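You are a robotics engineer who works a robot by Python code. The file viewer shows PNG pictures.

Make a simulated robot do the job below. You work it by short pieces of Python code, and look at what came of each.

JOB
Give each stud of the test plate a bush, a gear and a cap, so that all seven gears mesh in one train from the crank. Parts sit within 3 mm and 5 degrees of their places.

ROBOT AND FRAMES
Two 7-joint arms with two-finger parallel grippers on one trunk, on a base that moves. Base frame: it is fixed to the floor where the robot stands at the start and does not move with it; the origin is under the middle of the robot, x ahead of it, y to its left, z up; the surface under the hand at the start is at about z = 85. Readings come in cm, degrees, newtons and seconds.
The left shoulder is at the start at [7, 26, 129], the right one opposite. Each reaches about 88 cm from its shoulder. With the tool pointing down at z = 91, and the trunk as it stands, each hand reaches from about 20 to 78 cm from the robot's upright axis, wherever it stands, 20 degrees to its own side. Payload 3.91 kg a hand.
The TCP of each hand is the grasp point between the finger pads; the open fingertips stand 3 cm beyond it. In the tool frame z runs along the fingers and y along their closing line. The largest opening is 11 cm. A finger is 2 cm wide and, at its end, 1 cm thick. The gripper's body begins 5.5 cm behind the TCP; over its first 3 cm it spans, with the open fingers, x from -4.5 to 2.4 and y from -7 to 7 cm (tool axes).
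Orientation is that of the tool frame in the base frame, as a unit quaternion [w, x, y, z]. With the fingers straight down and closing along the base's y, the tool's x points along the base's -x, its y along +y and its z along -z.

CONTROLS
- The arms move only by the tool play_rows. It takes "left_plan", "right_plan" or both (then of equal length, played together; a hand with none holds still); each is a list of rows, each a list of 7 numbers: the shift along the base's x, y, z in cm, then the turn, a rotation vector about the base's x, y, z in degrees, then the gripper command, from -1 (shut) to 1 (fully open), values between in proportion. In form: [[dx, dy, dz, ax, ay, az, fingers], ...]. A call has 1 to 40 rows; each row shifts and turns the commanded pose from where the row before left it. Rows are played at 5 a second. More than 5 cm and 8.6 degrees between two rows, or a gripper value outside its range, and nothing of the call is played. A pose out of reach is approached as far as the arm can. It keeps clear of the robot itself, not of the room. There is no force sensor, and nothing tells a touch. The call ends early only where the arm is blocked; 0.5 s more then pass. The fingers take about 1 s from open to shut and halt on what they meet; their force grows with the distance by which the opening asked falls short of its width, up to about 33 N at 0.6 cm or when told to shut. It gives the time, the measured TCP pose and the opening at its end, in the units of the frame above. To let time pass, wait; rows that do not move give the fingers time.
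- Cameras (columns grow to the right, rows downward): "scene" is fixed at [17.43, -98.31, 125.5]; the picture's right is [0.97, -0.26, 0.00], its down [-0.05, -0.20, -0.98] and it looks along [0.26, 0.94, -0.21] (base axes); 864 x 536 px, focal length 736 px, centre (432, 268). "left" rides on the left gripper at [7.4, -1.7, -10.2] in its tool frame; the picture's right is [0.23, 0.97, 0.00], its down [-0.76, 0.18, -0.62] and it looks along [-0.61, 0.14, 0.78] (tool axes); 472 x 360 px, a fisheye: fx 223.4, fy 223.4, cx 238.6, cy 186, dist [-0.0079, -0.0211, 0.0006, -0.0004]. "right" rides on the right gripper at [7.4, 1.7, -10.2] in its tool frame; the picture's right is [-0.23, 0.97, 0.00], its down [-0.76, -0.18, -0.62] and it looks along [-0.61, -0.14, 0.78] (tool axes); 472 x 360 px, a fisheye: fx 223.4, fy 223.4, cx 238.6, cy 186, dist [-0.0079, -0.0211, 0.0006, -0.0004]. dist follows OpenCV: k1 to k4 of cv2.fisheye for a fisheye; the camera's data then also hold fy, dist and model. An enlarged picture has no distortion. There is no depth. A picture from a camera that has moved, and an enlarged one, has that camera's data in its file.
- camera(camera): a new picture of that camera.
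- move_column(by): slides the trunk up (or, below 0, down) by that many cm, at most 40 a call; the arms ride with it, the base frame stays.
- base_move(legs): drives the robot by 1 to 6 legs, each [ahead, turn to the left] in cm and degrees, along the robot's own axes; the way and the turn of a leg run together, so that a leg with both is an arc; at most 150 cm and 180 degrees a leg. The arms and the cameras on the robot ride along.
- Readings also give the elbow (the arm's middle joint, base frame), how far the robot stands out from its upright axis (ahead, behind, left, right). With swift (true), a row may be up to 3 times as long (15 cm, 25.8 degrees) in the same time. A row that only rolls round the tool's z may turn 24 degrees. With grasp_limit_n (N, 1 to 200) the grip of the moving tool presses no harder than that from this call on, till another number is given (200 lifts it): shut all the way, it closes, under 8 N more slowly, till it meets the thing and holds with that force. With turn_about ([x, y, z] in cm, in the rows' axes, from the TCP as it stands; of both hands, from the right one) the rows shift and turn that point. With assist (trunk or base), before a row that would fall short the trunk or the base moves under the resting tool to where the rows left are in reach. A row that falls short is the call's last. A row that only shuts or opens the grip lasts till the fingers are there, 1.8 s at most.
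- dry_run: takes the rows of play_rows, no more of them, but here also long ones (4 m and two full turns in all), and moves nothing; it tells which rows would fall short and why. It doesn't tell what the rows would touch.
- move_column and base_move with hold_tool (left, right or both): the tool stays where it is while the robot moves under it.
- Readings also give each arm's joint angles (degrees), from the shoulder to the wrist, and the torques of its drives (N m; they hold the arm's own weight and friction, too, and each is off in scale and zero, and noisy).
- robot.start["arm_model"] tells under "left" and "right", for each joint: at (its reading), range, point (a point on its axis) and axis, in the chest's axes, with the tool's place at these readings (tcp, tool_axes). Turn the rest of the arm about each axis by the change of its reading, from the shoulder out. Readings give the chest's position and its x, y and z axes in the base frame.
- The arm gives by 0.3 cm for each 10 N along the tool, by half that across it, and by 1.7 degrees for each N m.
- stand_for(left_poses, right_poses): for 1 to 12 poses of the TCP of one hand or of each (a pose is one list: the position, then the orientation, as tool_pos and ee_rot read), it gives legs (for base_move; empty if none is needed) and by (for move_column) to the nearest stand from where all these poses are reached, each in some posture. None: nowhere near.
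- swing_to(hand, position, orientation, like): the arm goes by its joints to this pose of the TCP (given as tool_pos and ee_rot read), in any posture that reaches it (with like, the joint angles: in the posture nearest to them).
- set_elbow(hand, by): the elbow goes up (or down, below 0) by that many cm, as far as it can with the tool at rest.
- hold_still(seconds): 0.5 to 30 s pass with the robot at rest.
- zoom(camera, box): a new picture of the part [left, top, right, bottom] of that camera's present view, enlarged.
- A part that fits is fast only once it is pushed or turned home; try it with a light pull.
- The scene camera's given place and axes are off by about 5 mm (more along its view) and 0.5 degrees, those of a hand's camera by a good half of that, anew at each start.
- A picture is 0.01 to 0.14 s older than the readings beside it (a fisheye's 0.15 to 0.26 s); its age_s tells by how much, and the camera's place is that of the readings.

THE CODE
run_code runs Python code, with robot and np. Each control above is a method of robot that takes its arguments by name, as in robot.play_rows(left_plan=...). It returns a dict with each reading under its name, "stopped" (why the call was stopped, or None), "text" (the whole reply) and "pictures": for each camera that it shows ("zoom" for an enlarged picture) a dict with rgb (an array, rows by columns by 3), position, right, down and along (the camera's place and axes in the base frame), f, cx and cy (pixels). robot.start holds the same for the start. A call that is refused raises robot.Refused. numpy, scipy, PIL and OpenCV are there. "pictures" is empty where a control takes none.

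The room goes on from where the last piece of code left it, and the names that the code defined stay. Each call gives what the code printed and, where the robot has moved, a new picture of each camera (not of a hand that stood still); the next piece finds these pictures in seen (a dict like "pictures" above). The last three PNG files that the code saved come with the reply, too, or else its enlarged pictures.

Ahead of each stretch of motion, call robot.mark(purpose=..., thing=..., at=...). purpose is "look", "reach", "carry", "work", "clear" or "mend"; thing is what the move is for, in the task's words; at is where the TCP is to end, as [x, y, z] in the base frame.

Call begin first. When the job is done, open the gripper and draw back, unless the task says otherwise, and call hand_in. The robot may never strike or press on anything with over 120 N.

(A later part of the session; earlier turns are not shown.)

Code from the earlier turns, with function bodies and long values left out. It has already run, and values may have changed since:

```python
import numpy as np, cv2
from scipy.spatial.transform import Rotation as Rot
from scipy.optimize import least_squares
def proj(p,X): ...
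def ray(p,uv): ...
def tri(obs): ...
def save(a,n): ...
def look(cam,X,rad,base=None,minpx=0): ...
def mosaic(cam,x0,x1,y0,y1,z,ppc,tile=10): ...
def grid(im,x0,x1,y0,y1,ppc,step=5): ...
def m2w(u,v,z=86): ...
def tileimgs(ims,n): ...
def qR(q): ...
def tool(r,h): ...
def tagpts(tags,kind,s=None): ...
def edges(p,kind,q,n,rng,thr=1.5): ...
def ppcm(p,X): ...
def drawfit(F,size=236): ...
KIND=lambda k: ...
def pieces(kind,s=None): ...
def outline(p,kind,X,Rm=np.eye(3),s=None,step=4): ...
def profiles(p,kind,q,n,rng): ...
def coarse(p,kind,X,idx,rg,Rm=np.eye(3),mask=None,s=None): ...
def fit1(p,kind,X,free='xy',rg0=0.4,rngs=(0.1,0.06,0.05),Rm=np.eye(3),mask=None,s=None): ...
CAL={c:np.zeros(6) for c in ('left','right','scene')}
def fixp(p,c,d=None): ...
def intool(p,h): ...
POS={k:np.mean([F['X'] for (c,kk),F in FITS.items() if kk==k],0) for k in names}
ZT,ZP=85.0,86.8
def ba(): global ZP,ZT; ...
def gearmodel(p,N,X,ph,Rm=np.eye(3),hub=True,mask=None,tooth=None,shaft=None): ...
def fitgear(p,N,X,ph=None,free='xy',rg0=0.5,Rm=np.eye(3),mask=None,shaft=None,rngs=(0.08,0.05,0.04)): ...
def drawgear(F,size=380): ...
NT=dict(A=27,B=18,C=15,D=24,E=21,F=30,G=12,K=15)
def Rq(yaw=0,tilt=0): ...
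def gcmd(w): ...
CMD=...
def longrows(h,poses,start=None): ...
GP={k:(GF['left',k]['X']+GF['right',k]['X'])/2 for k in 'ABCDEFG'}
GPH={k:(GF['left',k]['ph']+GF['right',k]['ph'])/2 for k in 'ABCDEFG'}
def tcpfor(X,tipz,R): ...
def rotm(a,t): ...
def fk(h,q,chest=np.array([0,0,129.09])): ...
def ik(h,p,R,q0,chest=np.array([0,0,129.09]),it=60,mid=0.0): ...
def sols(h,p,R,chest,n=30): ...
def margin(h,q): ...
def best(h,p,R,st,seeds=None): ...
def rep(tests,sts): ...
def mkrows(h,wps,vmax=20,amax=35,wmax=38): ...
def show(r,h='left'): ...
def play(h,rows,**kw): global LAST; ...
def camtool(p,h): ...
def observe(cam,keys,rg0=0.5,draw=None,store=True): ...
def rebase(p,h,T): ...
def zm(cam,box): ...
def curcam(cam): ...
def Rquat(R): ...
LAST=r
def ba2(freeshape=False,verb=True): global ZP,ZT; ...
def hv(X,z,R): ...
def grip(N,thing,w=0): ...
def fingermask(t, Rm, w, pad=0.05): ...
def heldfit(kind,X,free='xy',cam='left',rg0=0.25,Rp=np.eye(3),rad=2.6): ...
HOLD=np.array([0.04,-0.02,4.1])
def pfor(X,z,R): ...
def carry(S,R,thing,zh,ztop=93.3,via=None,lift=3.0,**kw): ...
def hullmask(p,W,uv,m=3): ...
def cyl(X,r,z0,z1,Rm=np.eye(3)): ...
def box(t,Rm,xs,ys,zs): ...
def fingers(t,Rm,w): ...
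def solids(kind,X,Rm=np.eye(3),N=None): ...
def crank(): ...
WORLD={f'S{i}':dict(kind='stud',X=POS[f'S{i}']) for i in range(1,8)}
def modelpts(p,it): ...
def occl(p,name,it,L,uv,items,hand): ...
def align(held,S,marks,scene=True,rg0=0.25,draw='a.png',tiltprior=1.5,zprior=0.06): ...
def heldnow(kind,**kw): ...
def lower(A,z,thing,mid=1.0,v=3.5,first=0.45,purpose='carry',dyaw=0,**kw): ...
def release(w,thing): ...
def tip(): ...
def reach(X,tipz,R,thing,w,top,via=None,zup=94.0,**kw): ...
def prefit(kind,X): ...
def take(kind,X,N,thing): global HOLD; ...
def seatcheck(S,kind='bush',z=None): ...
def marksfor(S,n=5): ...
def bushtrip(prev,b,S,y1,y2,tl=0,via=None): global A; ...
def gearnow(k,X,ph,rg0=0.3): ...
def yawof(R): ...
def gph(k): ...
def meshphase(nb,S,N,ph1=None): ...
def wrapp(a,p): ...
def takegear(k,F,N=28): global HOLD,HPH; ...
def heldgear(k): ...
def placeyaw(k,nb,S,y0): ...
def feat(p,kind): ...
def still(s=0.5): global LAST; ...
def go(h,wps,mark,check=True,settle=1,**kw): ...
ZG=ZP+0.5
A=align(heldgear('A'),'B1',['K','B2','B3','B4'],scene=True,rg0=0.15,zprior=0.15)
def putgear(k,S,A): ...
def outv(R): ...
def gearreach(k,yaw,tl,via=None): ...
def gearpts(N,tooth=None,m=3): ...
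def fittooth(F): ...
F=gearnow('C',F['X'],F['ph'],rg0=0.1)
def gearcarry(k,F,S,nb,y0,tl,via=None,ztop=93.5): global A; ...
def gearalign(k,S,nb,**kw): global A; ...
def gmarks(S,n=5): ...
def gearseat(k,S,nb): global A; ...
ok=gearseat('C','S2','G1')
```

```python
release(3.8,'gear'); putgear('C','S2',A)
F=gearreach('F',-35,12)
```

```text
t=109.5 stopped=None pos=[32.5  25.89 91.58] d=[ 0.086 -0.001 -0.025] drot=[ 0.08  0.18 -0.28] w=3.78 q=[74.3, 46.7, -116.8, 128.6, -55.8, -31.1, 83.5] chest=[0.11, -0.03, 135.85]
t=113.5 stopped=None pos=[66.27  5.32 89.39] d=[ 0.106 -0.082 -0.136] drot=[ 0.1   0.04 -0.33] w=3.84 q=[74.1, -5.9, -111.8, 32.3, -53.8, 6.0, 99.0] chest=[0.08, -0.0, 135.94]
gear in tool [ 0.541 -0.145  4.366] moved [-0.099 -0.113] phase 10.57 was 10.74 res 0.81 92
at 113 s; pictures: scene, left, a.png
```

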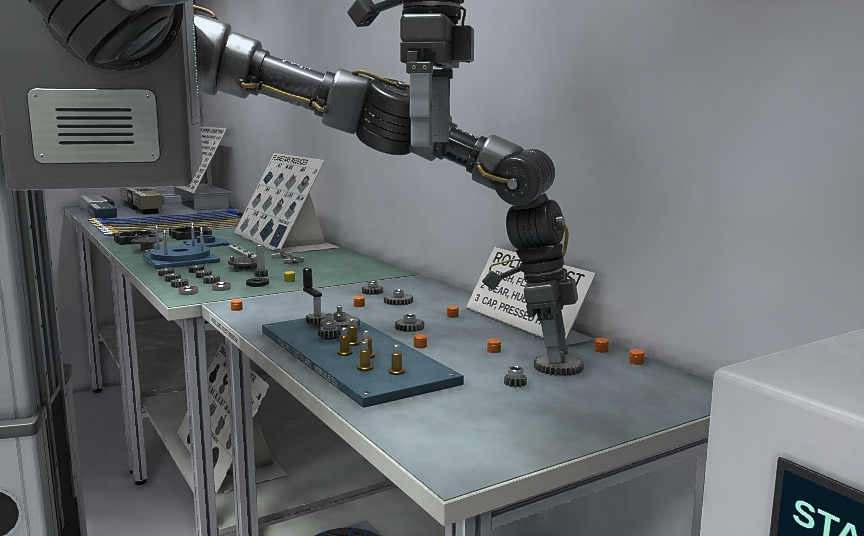

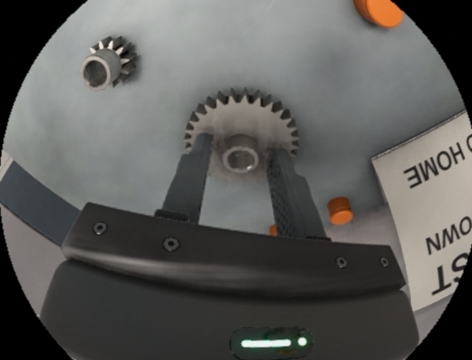

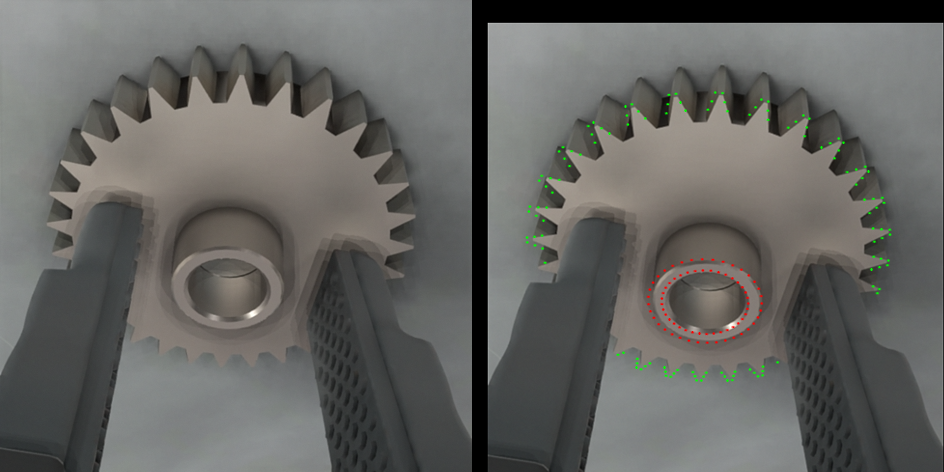

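```python
def gearnow(k,X,ph,rg0=0.3):
    t,Rm=tool(LAST,'left'); P=fixp(curcam('left'),CAL['left']); N=NT[k]
    q=fixp(look('left',X+[0,0,1.2],0.125*N+0.9,base=P),CAL['left']); hand=fingers(t,Rm,LAST['left_gripper_width'])
    def mask(W,uv):
        ok=np.ones(len(uv),bool)
        for B in hand: ok&=hullmask(q,B,uv)
        return ok
    Fs=[fitgear(q,N,[X[0],X[1],ZT+dz],ph=ph,rg0=rg0,mask=mask) for dz in (-0.3,-0.15,0,0.15)]
    F=min(Fs,key=lambda f:np.mean(np.minimum(abs(f['res']),1.5)))
    if N>=18: F=fitgear(q,N,F['X'],ph=F['ph'],rg0=0,mask=mask,free='xyz',rngs=(0.05,0.04))
    F['tool']=(F['X']-t)@Rm
    print('gear in tool',F['tool'],'moved',(F['X']-X),'phase',np.degrees(F['ph']).round(2),'was',np.degrees(ph).round(2),'res',np.median(abs(F['res'])).round(2),len(F['res'])); return F
F=gearnow('F',GP['F'],GPH['F']); save(drawgear(F,472),'a.png')
qs=look('scene',GP['F']+[0,0,2],4); save(qs['rgb'],'b.png')
```

```text
gear in tool [ 0.347 -0.04   4.816] moved [ 0.193 -0.191 -0.399] phase 10.65 was 10.74 res 0.19 130
at 113 s; pictures: a.png, b.png
```

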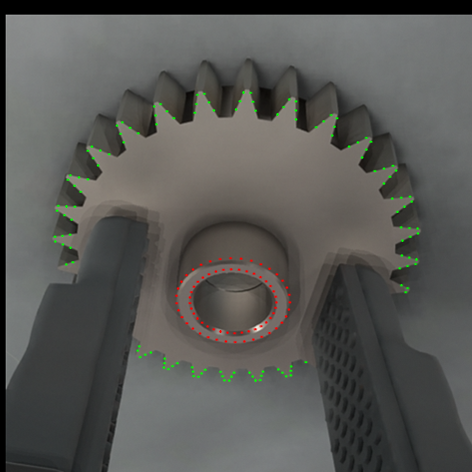

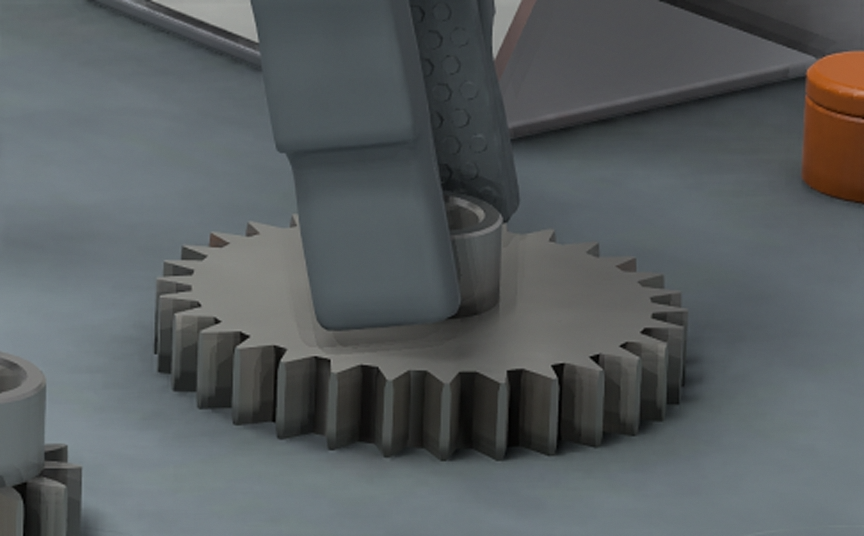

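```python
def tipsview(X,rad=3.0,name='b.png'):
    t,Rm=tool(LAST,'left'); w=LAST['left_gripper_width']; q=fixp(look('scene',X,rad),CAL['scene']); im=q['rgb'].copy()
    for s in (-1,1):
        for y in (w/2,w/2+1.0):
            u=proj(q,t+np.array([[-1,s*y,3],[1,s*y,3]])@Rm.T); cv2.line(im,tuple(np.round(u[0]).astype(int)),tuple(np.round(u[1]).astype(int)),(255,0,0),1)
    print('px/cm',ppcm(q,X)); save(im,name); return q
q=tipsview(GP['F']+[0,0,2]); 
Fs=fitgear(q,30,[*GP['F'][:2],ZT],ph=GPH['F'],free='xz',rg0=0.2); print(Fs['X']-GP['F'])
```

```text
px/cm 89.66183482435149
[ 0.05   0.    -0.031]
at 113 s; pictures: b.png
```

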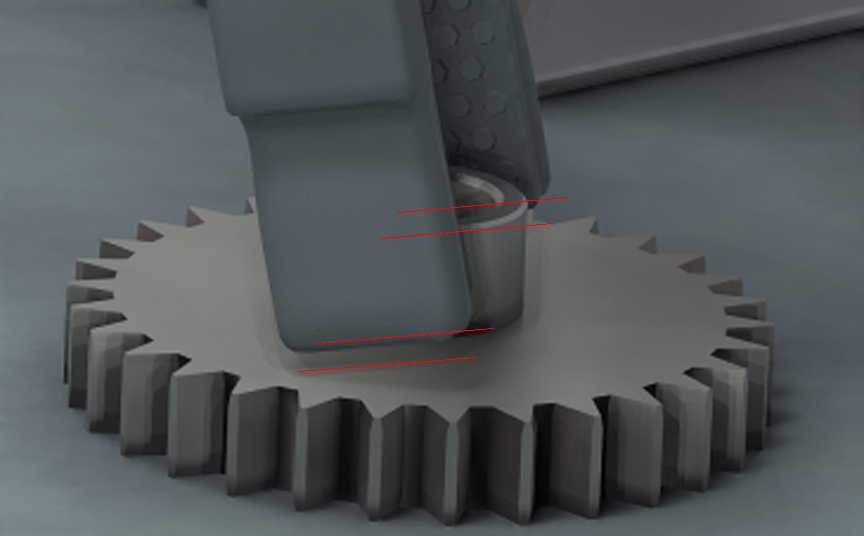

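```python
still(); F=gearnow('F',GP['F'],GPH['F']); q=tipsview(GP['F']+[0,0,2])
```

```text
t=114.0 stopped=None pos=[66.28  5.37 89.39] d=[ 0.116 -0.032 -0.136] drot=[ 0.09  0.05 -0.23] w=3.84 q=[74.1, -5.8, -111.8, 32.5, -53.8, 5.9, 99.1] chest=[0.08, 0.02, 135.94]
gear in tool [ 0.299 -0.011  4.59 ] moved [ 0.221 -0.117 -0.168] phase 10.81 was 10.74 res 0.18 127
px/cm 89.66183482435149
at 114 s; pictures: scene, b.png
```

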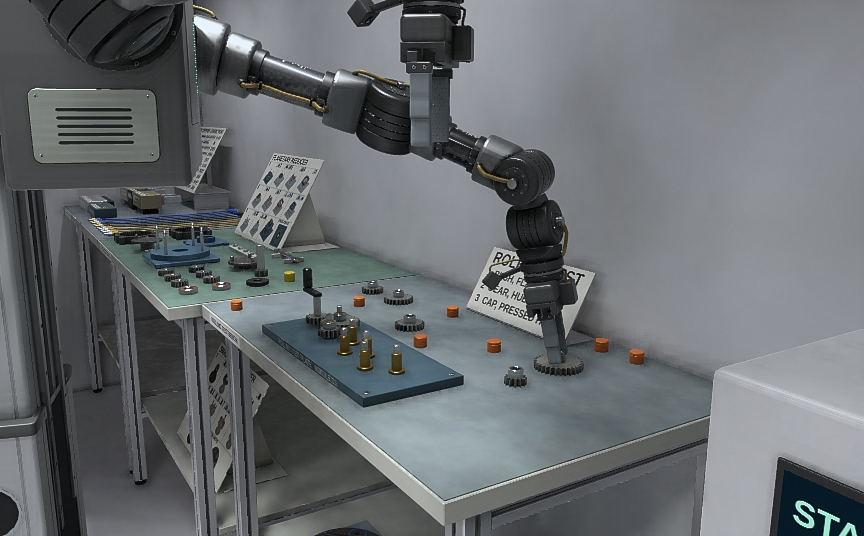

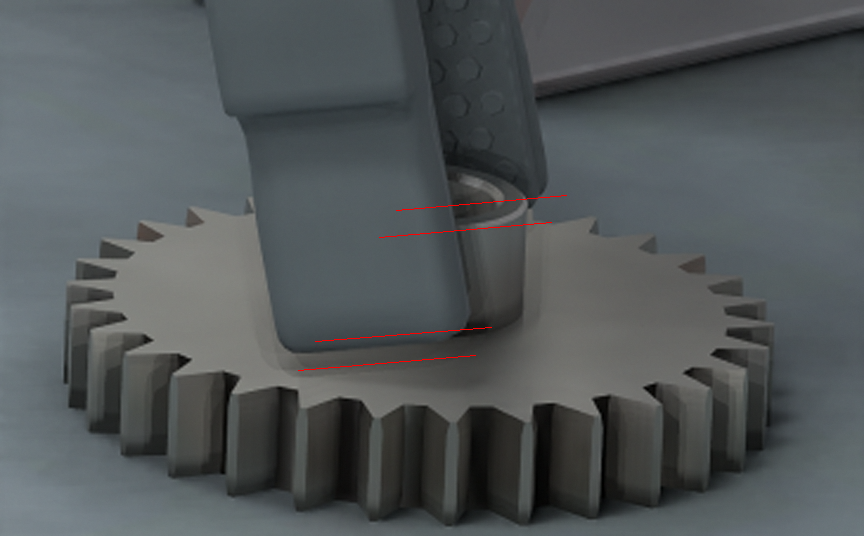

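```python
def takegear(k,F,N=32):
    global HOLD,HPH
    grip(N,'gear'); F=gearnow(k,F['X'],F['ph'],rg0=0.2); HOLD=F['tool'].copy(); t,Rm=tool(LAST,'left'); HPH=np.degrees(F['ph'])-yawof(Rm); return F
gearcarry('F',F,'S3','G2',-65,12)
```

```text
t=114.7 stopped=None pos=[66.31  5.35 89.37] d=[ 0.146 -0.052 -0.156] drot=[ 0.09  0.05 -0.23] w=2.27 q=[74.1, -5.9, -111.9, 32.2, -53.8, 6.1, 99.0] chest=[0.08, 0.01, 135.94]
gear in tool [ 0.336 -0.019  4.547] moved [-0.011 -0.001  0.014] phase 10.82 was 10.81 res 0.18 123
yaw -68.79528005279943
t=118.2 stopped=None pos=[35.75 21.87 96.03] d=[ 0.129  0.094 -0.038] drot=[0.15 0.23 0.15] w=2.25 q=[78.7, 42.6, -111.5, 131.0, -59.9, -28.1, 101.8] chest=[0.1, 0.05, 135.96]
lH:118/0.04mm lB4:10/0.03mm lG2:76/0.03mm lG1:132/0.06mm lB6:72/0.08mm sH:133/0.02mm sB3:84/0.07mm
cam d [-0.079  0.036 -0.026 -0.15  -0.035 -0.113] scene [-0.016  0.01 ]
held err [0.025 0.098] z 91.492 axis lean (x,y deg) [ 0.164 -0.088] sd [0.007 0.013 0.01  0.08  0.057 0.073]
 phase G2 -79.33 xy off [0.013 0.013]
 phase G1 -6.86 xy off [ 0.032 -0.021]
 phase H -22.68 xy off [-0.087 -0.009]
mesh error deg -0.4
at 118 s; pictures: scene, left, a.png
```

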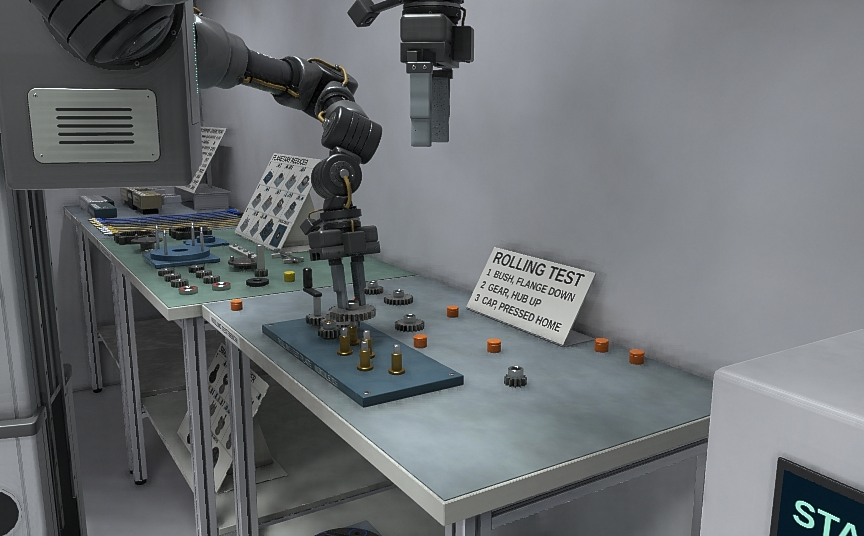

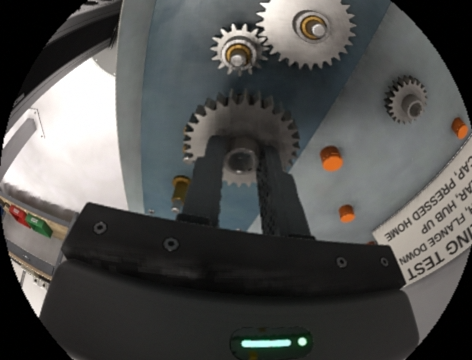

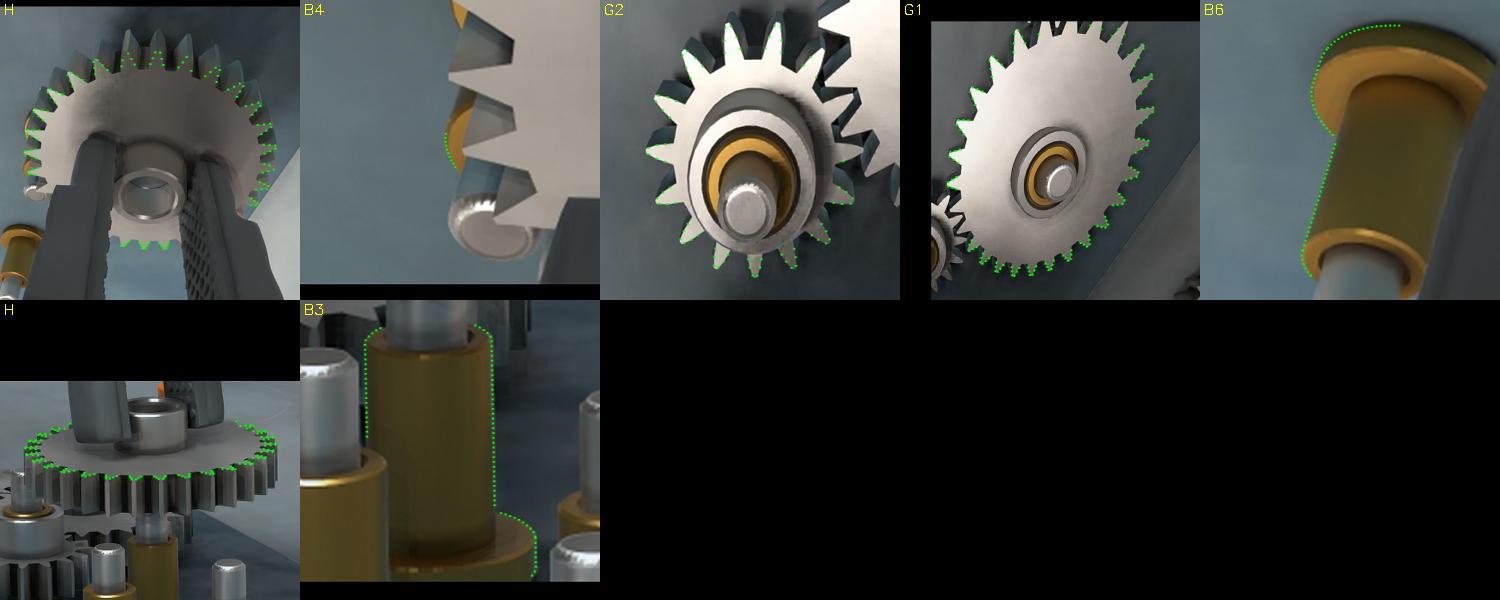

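```python
def gearalign(k,S,nb,**kw):
    global A
    A=align(heldgear(k),'B'+S[1],gmarks(S),scene=True,rg0=0.15,**kw)
    ph1=A.get(('ph',nb)); A['mesh']=wrapp(A['ph','H']-meshphase(nb,S,NT[k],ph1),360/NT[k]); print('mesh error deg',round(A['mesh'],2))
    for c,kk,q,L,e,n,sc in A['D']:
        if kk[0]=='G' and len(L)>50: WORLD[kk]['R']=A['it'][kk]['R']
def gearseat(k,S,nb):
    global A
    r=lower(A,89.0,'gear',mid=0.7,v=3.2,dyaw=-A['mesh'],first=0.6,settle=2)
    if r is None or r['stopped']: return False
    gearalign(k,S,nb,zprior=0.15,draw=None)
    if A['z']>89.25 or abs(A['mesh'])*NT[k]>35: print('CHECK'); return False
    c=CMD['left']; e=np.clip(A['err']+np.radians(A['tilt'])*0.7,-0.08,0.08)*0.5
    r=go('left',[dict(p=c['p']+[-e[0],-e[1],ZG-0.08-A['z']],v=2.5)],('carry','gear'),settle=2)
    gearalign(k,S,nb,zprior=0.15); print('above seat',A['z']-ZG)
    X=(POS[S]*WORLD[nb]['N']+WORLD[nb]['X']*NT[k])/(NT[k]+WORLD[nb]['N']); X[2]=88.3
    q=look('left',X,2.8,base=fixp(curcam('left'),CAL['left'])); qs=look('scene',POS[S]+[0,0,2],4)
    save(np.hstack([cv2.resize(q['rgb'],(536,536)),qs['rgb']]),'b.png')
    return A['z']-ZG<0.15
ok=gearseat('F','S3','G2'); print(ok)
```

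```text
t=119.9 stopped=None pos=[35.66 21.74 93.62] d=[0.07  0.062 0.044] drot=[ 0.15  0.23 -0.25] w=2.25 q=[74.8, 42.3, -111.5, 127.5, -57.3, -30.2, 97.4] chest=[0.11, 0.05, 135.96]
lH:121/0.04mm lB4:73/0.09mm lG2:69/0.05mm lG1:138/0.02mm lB6:33/0.05mm sH:127/0.02mm sB3:51/0.05mm
cam d [ 0.015  0.036 -0.152 -0.023 -0.042 -0.05 ] scene [-0.014  0.017]
held err [ 0.041 -0.001] z 88.933 axis lean (x,y deg) [ 0.238 -0.234] sd [0.007 0.013 0.006 0.076 0.056 0.07 ]
 phase G2 -79.28 xy off [0.006 0.011]
 phase G1 -6.82 xy off [ 0.028 -0.008]
 phase H -22.61 xy off [0.019 0.023]
mesh error deg -0.3
t=121.4 stopped=None pos=[35.67 21.61 91.66] d=[ 0.102 -0.07   0.011] drot=[ 0.14  0.22 -0.31] w=2.25 q=[72.0, 42.2, -111.6, 124.7, -55.1, -31.3, 93.9] chest=[-0.0, 0.05, 136.03]
lH:108/0.03mm lB3:25/0.04mm lB4:86/0.07mm lG2:59/0.03mm lG1:137/0.05mm lB6:27/0.05mm sH:96/0.02mm
cam d [-0.022  0.121 -0.077 -0.087 -0.066  0.072] scene [-0.018 -0.009]
held err [ 0.019 -0.022] z 87.095 axis lean (x,y deg) [ 0.295 -0.251] sd [0.012 0.02  0.025 0.083 0.052 0.071]
 phase G2 -79.27 xy off [0.002 0.011]
 phase G1 -6.82 xy off [ 0.005 -0.025]
 phase H -22.57 xy off [-0.014  0.132]
mesh error deg -0.27
above seat 0.00853448980161886
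True
at 121 s; pictures: scene, left, a.png, b.png
```

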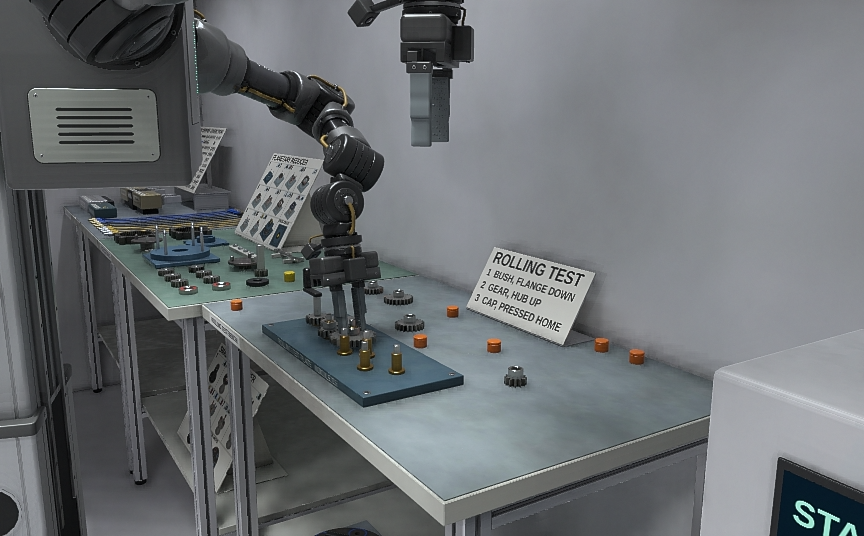

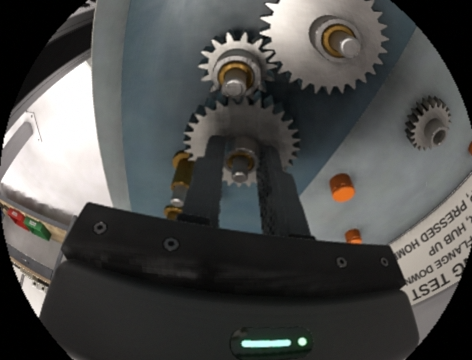

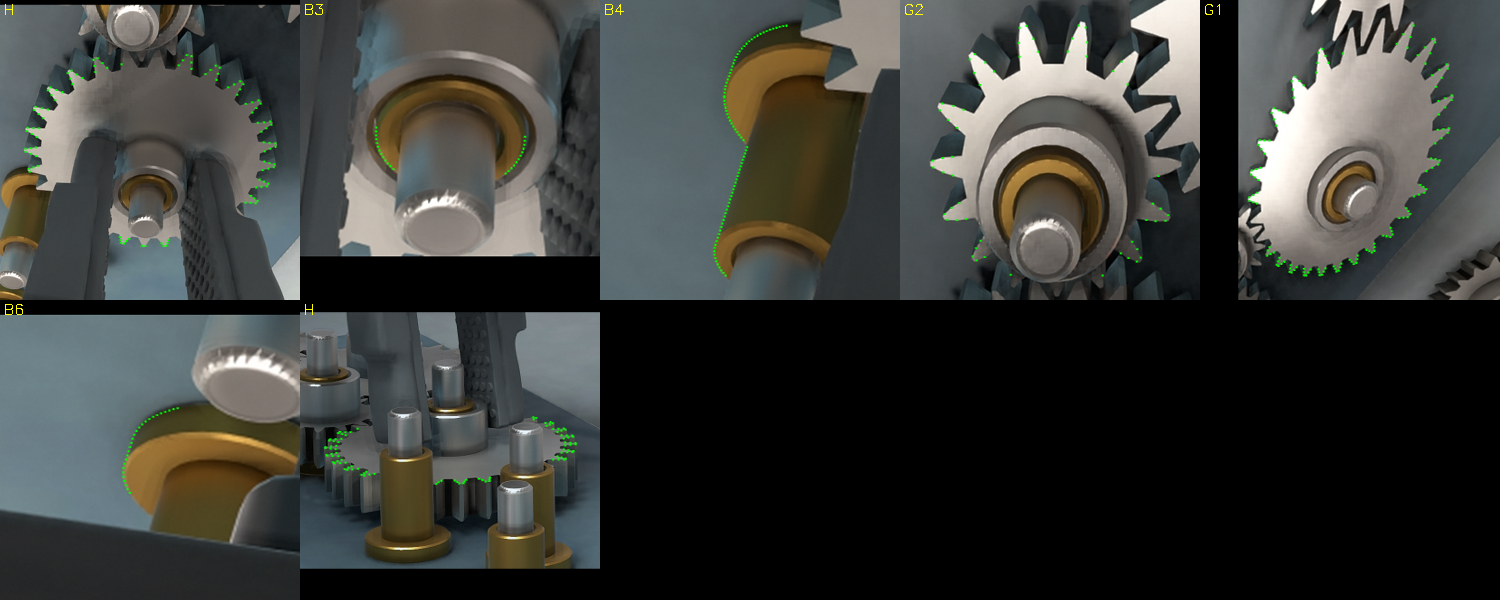

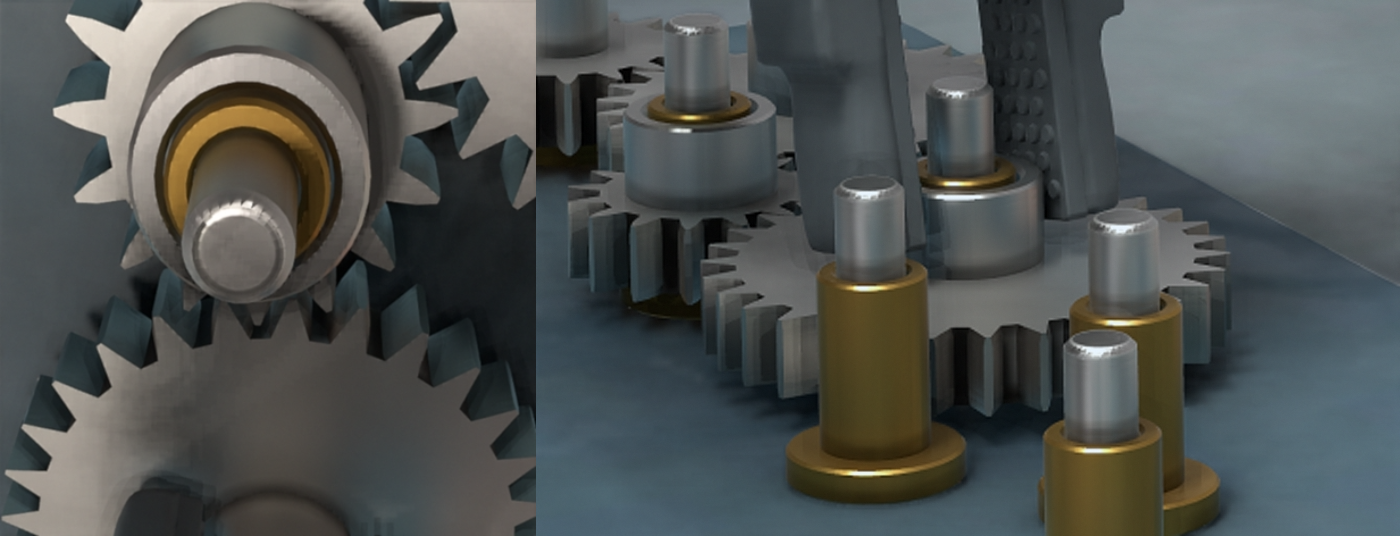

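```python
def gearreach(k,yaw,tl,via=None):
    R=Rq(yaw,tl); s=np.sin(np.radians(tl))
    r=reach(GP[k]+0.5*s*outv(R),ZT+1.42+0.8*s,R,'gear',3.9,ZT+2.4,via=via,zup=94.2,settle=2)
    if r is None or r['stopped']: return None
    F=gearnow(k,GP[k],GPH[k]); save(tileimgs([F['p']['rgb'],drawgear(F,472)],2),'c.png')
    return F if np.linalg.norm((F['X']-GP[k])[:2])<0.4 else None
release(3.8,'gear'); putgear('F','S3',A)
F=gearreach('G',-50,0)
if F: gearcarry('G',F,'S4','G3',-52,0)
```

```text
t=122.3 stopped=None pos=[35.66 21.61 91.64] d=[ 0.092 -0.07  -0.009] drot=[ 0.24  0.15 -0.3 ] w=3.79 q=[71.9, 42.3, -111.5, 124.7, -55.1, -31.3, 93.7] chest=[-0.02, 0.02, 136.03]
t=126.0 stopped=None pos=[57.31  0.26 89.34] d=[ 0.049  0.062 -0.086] drot=[ 0.1  -0.05 -0.05] w=3.87 q=[75.5, -12.2, -115.5, 41.1, -64.6, 6.7, 98.1] chest=[0.07, 0.08, 136.1]
gear in tool [-0.124 -0.03   4.484] moved [ 0.109 -0.044 -0.15 ] phase 7.36 was 7.5 res 0.2 43
t=126.9 stopped=None pos=[57.33  0.21 89.37] d=[ 0.069  0.012 -0.056] drot=[ 0.1  -0.05 -0.05] w=2.19 q=[75.5, -12.4, -115.6, 40.9, -64.7, 6.8, 98.0] chest=[0.08, 0.08, 136.1]
gear in tool [-0.146  0.008  4.514] moved [ 0.064 -0.043  0.   ] phase 7.52 was 7.36 res 0.14 18
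yaw -53.1946688088737
t=130.0 stopped=None pos=[33.85 16.48 96.02] d=[ 0.206 -0.009 -0.044] drot=[-0.15 -0.05 -0.04] w=2.19 q=[83.4, 20.4, -117.2, 129.5, -70.2, -23.4, 143.3] chest=[0.06, -0.04, 136.11]
lH:17/0.08mm lB4:83/0.05mm lB5:13/0.03mm lG3:157/0.05mm lG2:60/0.06mm sH:26/0.10mm sB4:116/0.09mm
cam d [-0.091  0.047  0.003  0.086  0.084 -0.081] scene [-0.022  0.001]
held err [0.171 0.047] z 91.5 axis lean (x,y deg) [-1.438  0.616] sd [0.013 0.023 0.012 0.49  0.403 0.361]
 phase G3 -22.78 xy off [ 0.018 -0.038]
 phase G2 -79.45 xy off [ 0.033 -0.002]
 phase H 6.02 xy off [-0.039  0.068]
mesh error deg 1.12
at 130 s; pictures: scene, left, c.png, a.png
```

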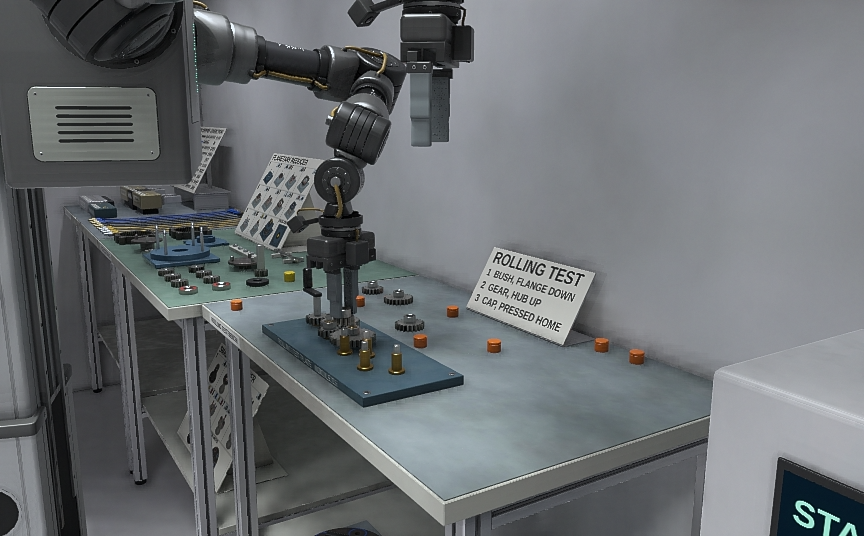

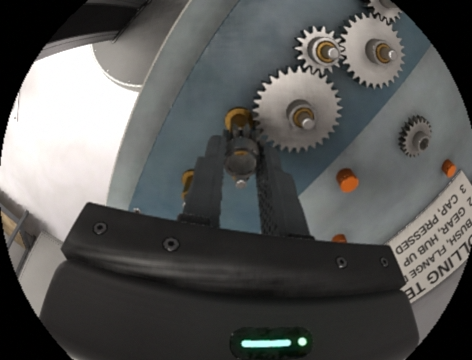

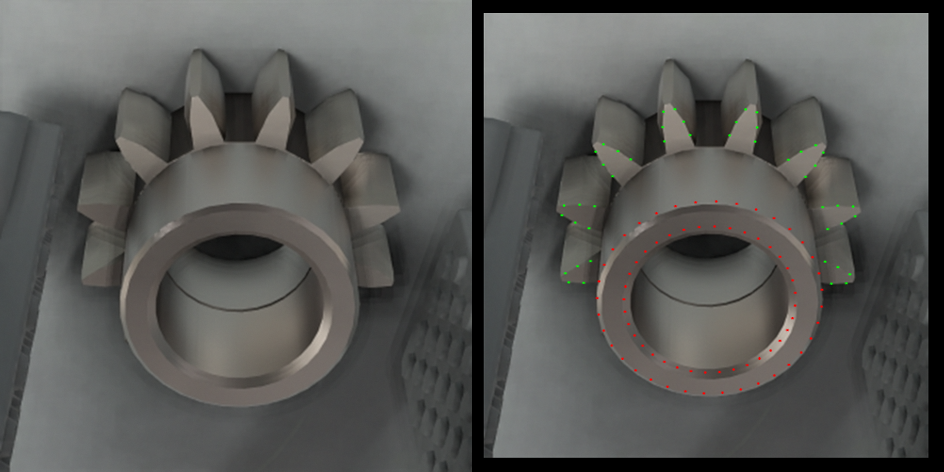

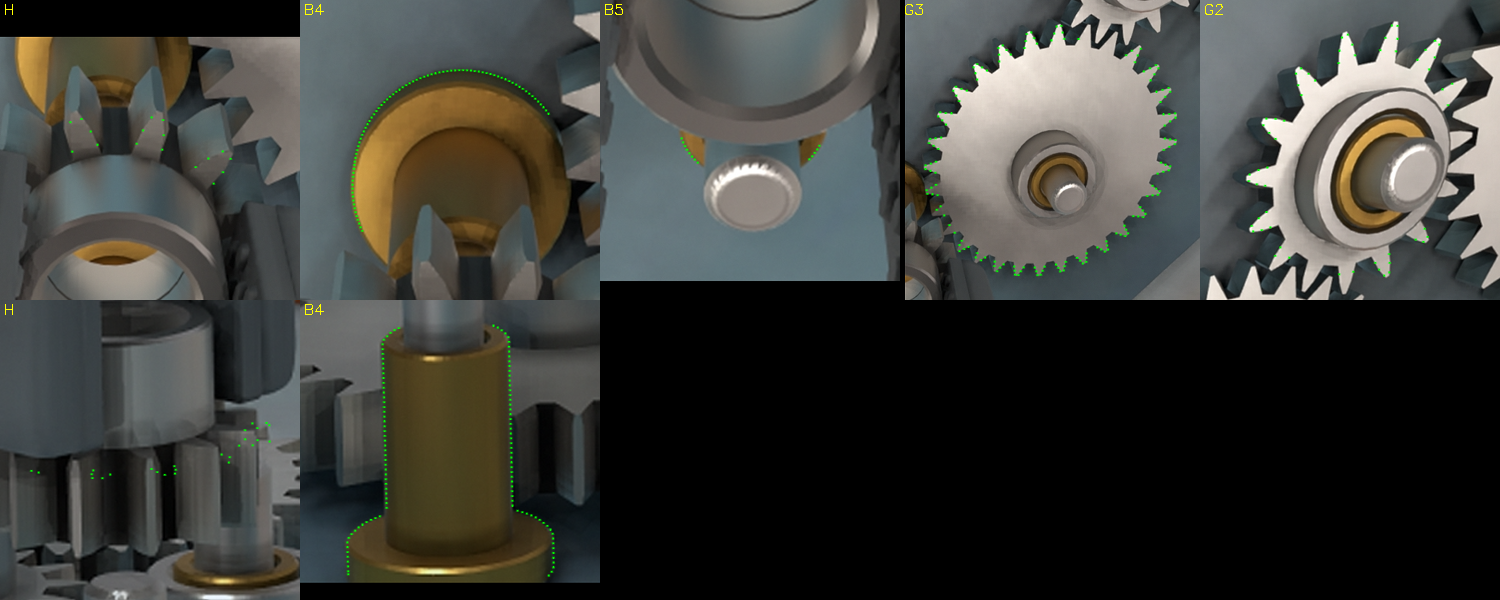

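```python
def hubpts(p,X,R):
    # hub silhouettes, far half of the outer top rim, near half of the bore's rim, far half of the bore's chamfer
    d=(p['position']-X)@R; a0=np.arctan2(d[1],d[0]); L=[];T=[]
    for s in (-1,1):
        a=a0+s*np.arccos(1.18/np.hypot(d[0],d[1]))
        for z in np.linspace(1.35,2.25,8): L.append([1.18*np.cos(a),1.18*np.sin(a),z]);T.append([0,0,1])
    for r,z,lo,hi,n in ((1.16,2.39,115,245,16),(0.84,2.37,-60,60,14),(1.13,2.41,-70,70,14)):
        for a in a0+np.radians(np.linspace(lo,hi,n)): L.append([r*np.cos(a),r*np.sin(a),z]);T.append([-np.sin(a),np.cos(a),0])
    return np.array(L),np.array(T,float)
def tippts(p,X,R,N):
    d=(p['position']-X)@R; a0=np.arctan2(d[1],d[0]); L=[];T=[]; rt=0.125*N+0.24
    for k in range(N):
        a=2*np.pi*k/N; rel=wrapp(a-a0,2*np.pi)
        if abs(rel)<np.radians(75):
            for s in (-1,1):
                for z in (0.25,0.6,0.95): L.append([rt*np.cos(a)-s*0.03*np.sin(a),rt*np.sin(a)+s*0.03*np.cos(a),z]);T.append([0,0,1])
    return np.array(L),np.array(T,float)
def modelpts(p,it):
    if it['kind']=='gear':
        L,uv,n,ok=gearmodel(p,it['N'],it['X'],0.0,it['R'],shaft=it.get('shaft')); L,uv,n=L[ok],uv[ok],n[ok]
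        if it.get('full'):
            parts=[hubpts(p,it['X'],it['R'])]
            if np.linalg.norm(p['position']-it['X'])>60: parts.append(tippts(p,it['X'],it['R'],it['N']))
            for L2,T in parts:
                W=it['X']+L2@it['R'].T; u=proj(p,W); d=proj(p,W+0.01*T@it['R'].T)-u; d/=np.linalg.norm(d,axis=1,keepdims=True)
                L=np.r_[L,L2];uv=np.r_[uv,u];n=np.r_[n,np.stack([d[:,1],-d[:,0]],1)]
        return L,uv,n
    o=outline(p,it['kind'],it['X'],it.get('R',np.eye(3))); return tagpts(o,it['kind']),o[:,6:8],o[:,8:10]
def heldgear(k):
    t,Rm=tool(LAST,'left'); return dict(kind='gear',N=NT[k],full=True,X=t+Rm@HOLD,R=Rot.from_euler('z',HPH+yawof(Rm),degrees=True).as_matrix())
def scenescan(it,rg=0.4):
    t,Rm=tool(LAST,'left'); hand=fingers(t,Rm,LAST['left_gripper_width'])
    q=fixp(look('scene',it['X']+[0,0,0.8],3.5),CAL['scene']); L,uv,n=modelpts(q,it); ok=occl(q,'H',it,L,uv,WORLD,hand); uv,n=uv[ok],n[ok]
    sc=ppcm(q,it['X']); R_=rg*sc; ts,g=profiles(q,it['kind'],uv,n,R_*1.45); g=np.sqrt(np.clip(g,0,25))
    a=np.arange(-R_,R_+.1,0.7); D=np.stack(np.meshgrid(a,a),-1).reshape(-1,2)
    I=np.clip(np.round((D@n.T-ts[0])/0.5).astype(int),0,len(ts)-1); sco=g[np.arange(len(uv))[None,:],I].mean(1); d=D[np.argmax(sco)]
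    u0=proj(q,it['X']); J=np.stack([(proj(q,it['X']+0.01*np.eye(3)[i])-u0)/0.01 for i in (0,2)],1); s=np.linalg.solve(J,d)
    im=q['rgb'].copy()
    for u in uv+d: cv2.circle(im,(int(round(u[0]*8)),int(round(u[1]*8))),7,(0,255,0),-1,cv2.LINE_AA,3)
    return np.array([s[0],0,s[1]]),im
H=heldgear('G'); s,im=scenescan(H); print(H['X']-POS['S4'],s); save(im,'b.png')
H['X']=H['X']+s
A=align(H,'B4',gmarks('S4'),scene=True,rg0=0.1)
```

```text
[ 0.21  -0.021  4.92 ] [-0.242  0.     0.265]
lH:45/0.11mm lB4:79/0.03mm lB5:11/0.04mm lG3:158/0.04mm lG2:60/0.05mm sH:45/0.16mm sB4:111/0.11mm
cam d [-0.136  0.046 -0.026  0.086 -0.067 -0.079] scene [-0.019 -0.001]
held err [-0.066  0.112] z 91.744 axis lean (x,y deg) [ 1.061 -0.378] sd [0.009 0.022 0.013 0.438 0.325 0.328]
 phase G3 -22.78 xy off [ 0.016 -0.039]
 phase G2 -79.43 xy off [ 0.029 -0.008]
 phase H 7.12 xy off [-0.034  0.133]
at 130 s; pictures: b.png, a.png
```

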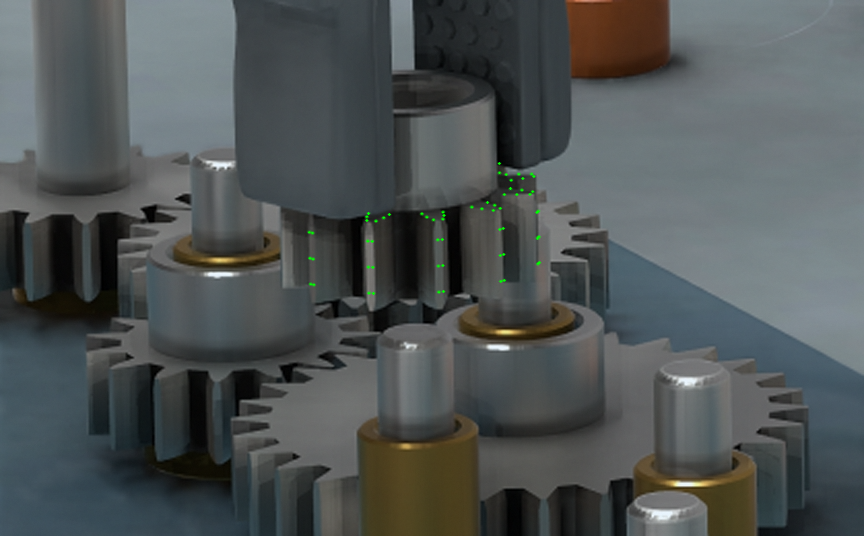

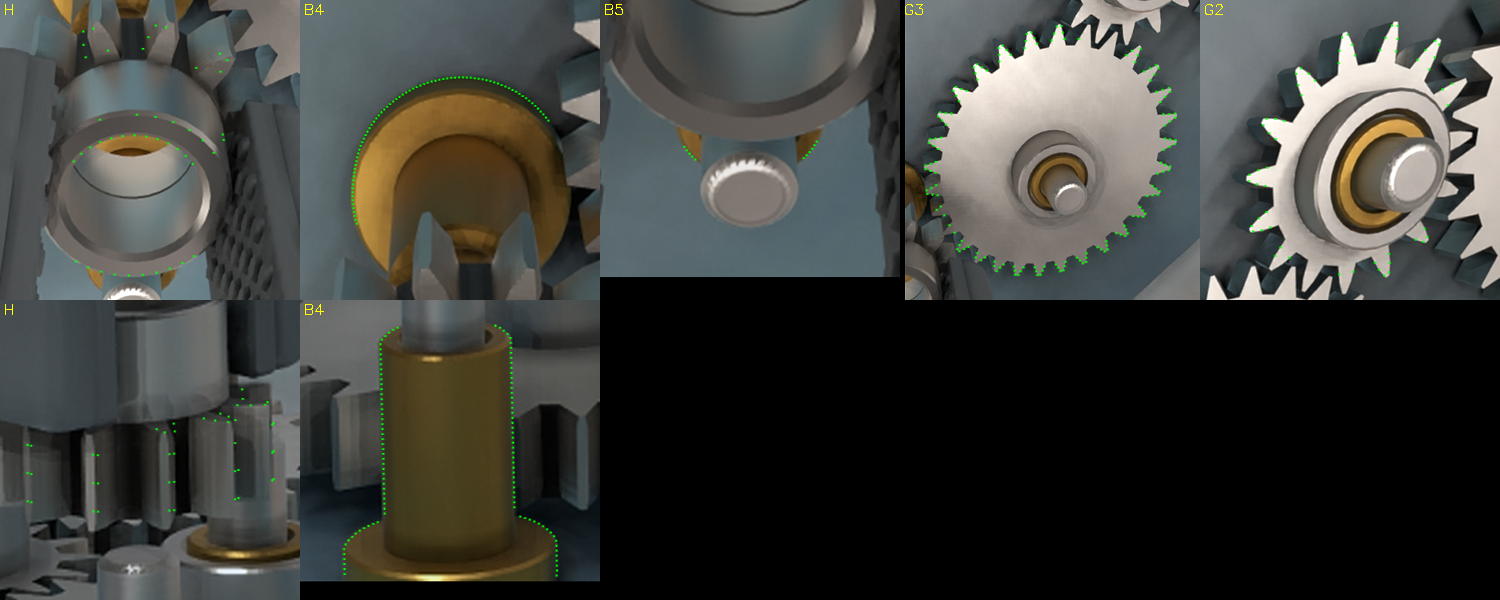

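```python
def scan(p,it,hand,rg):
    L,uv,n=modelpts(p,it); ok=occl(p,'H',it,L,uv,WORLD,hand); uv,n=uv[ok],n[ok]
    sc=ppcm(p,it['X']); R_=rg*sc; ts,g=profiles(p,it['kind'],uv,n,R_*1.45); g=np.sqrt(np.clip(g,0,25))
    a=np.arange(-R_,R_+.1,0.7); D=np.stack(np.meshgrid(a,a),-1).reshape(-1,2)
    I=np.clip(np.round((D@n.T-ts[0])/0.5).astype(int),0,len(ts)-1); sco=g[np.arange(len(uv))[None,:],I].mean(1); d=D[np.argmax(sco)]
    c=it['X']+L[ok].mean(0)*[0,0,1]; u0=proj(p,c); J=np.stack([(proj(p,c+0.01*np.eye(3)[i])-u0)/0.01 for i in range(3)],1)
    return J/sc,d/sc
def align(held,S,marks,scene=True,rg0=0.15,draw='a.png',tiltprior=1.0,zprior=0.15,doscan=True):
    t,Rm=tool(LAST,'left'); w=LAST['left_gripper_width']; hand=fingers(t,Rm,w)
    items={k:dict(v) for k,v in WORLD.items()}
    if held: items['H']=dict(held); H0=dict(held)
    Pc=fixp(curcam('left'),CAL['left']); views=[]
    def cen(it): return it['X']+[0,0,{'stud':2.2,'bush':1.55,'cap':0.95,'gear':1.2}[it['kind']]]
    def rad(it): return {'stud':2.7,'bush':2.5,'cap':2.0}.get(it['kind']) or 0.125*it['N']+0.9
    for k in (['H'] if held else [])+marks:
        uv=proj(Pc,cen(items[k]))
        if not(10<uv[0]<462 and 5<uv[1]<300): continue
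        views.append(('left',k,look('left',cen(items[k]),rad(items[k]),base=Pc)))
    if scene and held:
        q=look('scene',(POS[S]+[0,0,3]+cen(held))/2,4); views+=[('scene','H',q),('scene',S,q)]
    spin=[k for k in marks if items[k]['kind']=='gear']; Rs0={k:items[k]['R'] for k in spin}
    def state(v):
        it={k:dict(o) for k,o in items.items()}
        if held: it['H']['X']=H0['X']+v[8:11]; it['H']['R']=Rot.from_rotvec(np.radians(v[11:14])).as_matrix()@H0['R']
        for i,k in enumerate(spin): it[k]['R']=Rot.from_euler('z',v[14+3*i],degrees=True).as_matrix()@Rs0[k]; it[k]['X']=items[k]['X']+[v[15+3*i],v[16+3*i],0]
        return it
    def cam(v,c,q): return fixp(q,CAL['left'],v[:6]) if c=='left' else fixp(q,CAL['scene']+np.r_[v[6:8]+SC0,0,0,0,0])
    pri=np.r_[[.08]*3,[.15]*3,.015,.015,.3,.3,zprior,tiltprior,tiltprior,1.5 if held and held['kind']=='gear' else 0.01,[20,0.03,0.03]*len(spin)]
    v=np.zeros(len(pri))
    for stage,rg in enumerate((rg0,0.12,0.06,0.08,0.05,0.04,0.035)):
        if stage==3 and held:
            v[8:11]=v[:3]+np.cross(np.radians(v[3:6]),H0['X']-Pc['position'])
            if doscan:
                for rr in (0.4,0.1):
                    JJ=[scan(cam(v,c,q),state(v)['H'],hand,rr) for c,k,q in views if k=='H']
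                    J=np.vstack([a for a,b in JJ]+[np.diag([0.02,0.02,0.1])]); d=np.concatenate([b for a,b in JJ]+[np.zeros(3)])
                    s=np.linalg.lstsq(J,d,rcond=None)[0]; v[8:11]+=s
                print('scan shift',v[8:11]-v[:3],'misfit',(J@s-d)[:-3])
        it=state(v); D=[]
        for c,k,q in views:
            if k=='H' and stage<3: continue
            p=cam(v,c,q); L,uv,n=modelpts(p,it[k]); ok=occl(p,k,it[k],L,uv,it,hand)
            if ok.sum()<6: continue
            L,uv,n=L[ok],uv[ok],n[ok]; sc=ppcm(p,it[k]['X']); feat(q,it[k]['kind']); p.update({a:q[a] for a in q if a[0]=='_'})
            e,ok,b=edges(p,it[k]['kind'],uv,n,max(2,(min(rg,0.12) if it[k]['kind'] in('stud','gear') else rg)*sc*(0.6 if c=='scene' else 1)),thr=1.0)
            if ok.sum()>=6: D.append((c,k,q,L[ok],e[ok],n[ok],sc))
        def f(v):
            it=state(v); R_=[v/pri]
            for c,k,q,L,e,n,sc in D:
                r=((proj(cam(v,c,q),it[k]['X']+L@it[k].get('R',np.eye(3)).T)-e)*n).sum(1)/sc/max(0.012,rg/4)
                R_.append(np.sign(r)*np.sqrt(np.log1p(r*r))*np.sqrt(min(1,(25 if k=='H' else 12)/len(r))))
            return np.concatenate(R_)
        r=least_squares(f,v,max_nfev=20); v=r.x
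    it=state(v); ims=[]; sd=np.sqrt(np.diag(np.linalg.inv(r.jac.T@r.jac))); txt=[]
    for c,k,q,L,e,n,sc in D:
        uv=proj(cam(v,c,q),it[k]['X']+L@it[k].get('R',np.eye(3)).T); res=((uv-e)*n).sum(1)/sc; txt.append(f'{c[0]}{k}:{len(L)}/{np.median(abs(res))*10:.2f}mm')
        lo=uv.min(0);hi=uv.max(0);cc=(lo+hi)/2;h=max((hi-lo).max()*0.6,sc*1.8); size=300; kk=size/(2*h)
        M=np.array([[kk,0,-kk*(cc[0]-h)],[0,kk,-kk*(cc[1]-h)]]); im=cv2.warpAffine(q['rgb'],M,(size,size),flags=cv2.INTER_CUBIC)
        for u in uv@M[:,:2].T+M[:,2]: cv2.circle(im,(int(round(u[0]*8)),int(round(u[1]*8))),4,(0,255,0),-1,cv2.LINE_AA,3)
        cv2.putText(im,k,(3,14),0,0.5,(255,255,0),1); ims.append(im)
    if draw: save(tileimgs(ims,5),draw)
    print(' '.join(txt)); print('cam d',v[:6],'scene',v[6:8])
    out=dict(it=it,v=v,D=D)
    if held:
        H=it['H']; out['err']=H['X'][:2]-POS[S][:2]; out['z']=H['X'][2]; out['tilt']=np.degrees(H['R'][:2,2])
        Rt=Rot.from_rotvec(np.radians(v[3:6])).as_matrix(); tt=Pc['position']+v[:3]+Rt@(t-Pc['position']); out['tcp']=tt; out['hold']=(H['X']-tt)@(Rt@Rm)
        print('held err',out['err'],'z',round(out['z'],3),'lean',out['tilt'],'sd',sd[8:14],'in tool',out['hold'])
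    for k in spin+(['H'] if held and held['kind']=='gear' else []):
        ph=np.degrees(np.arctan2(it[k]['R'][1,0],it[k]['R'][0,0])); out['ph',k]=ph; print(' phase',k,round(ph,2),end=';')
    print(); return out
SC0=np.array([-0.018,0.008])
def gearalign(k,S,nb,**kw):
    global A,HOLD
    A=align(heldgear(k),'B'+S[1],gmarks(S),scene=True,rg0=0.15,**kw)
    ph1=A.get(('ph',nb)); A['mesh']=wrapp(A['ph','H']-meshphase(nb,S,NT[k],ph1),360/NT[k]); print('mesh error deg',round(A['mesh'],2))
    for c,kk,q,L,e,n,sc in A['D']:
        if kk[0]=='G' and len(L)>50: WORLD[kk]['R']=A['it'][kk]['R']
gearalign('G','S4','G3')
```

```text
scan shift [-0.124  0.074  0.252] misfit [-0.011 -0.015  0.019 -0.01 ]
lH:50/0.10mm lB4:80/0.04mm lB5:11/0.03mm lG3:157/0.03mm lG2:60/0.05mm sH:44/0.14mm sB4:116/0.11mm
cam d [-0.145  0.067 -0.026  0.024 -0.086 -0.076] scene [ 0.001 -0.008]
held err [-0.031  0.145] z 91.739 lean [ 0.411 -0.841] sd [0.009 0.023 0.012 0.442 0.303 0.309] in tool [-0.    -0.02   4.262]
 phase G3 -22.77; phase G2 -79.41; phase H 4.55;
mesh error deg -0.32
at 130 s; pictures: a.png
```

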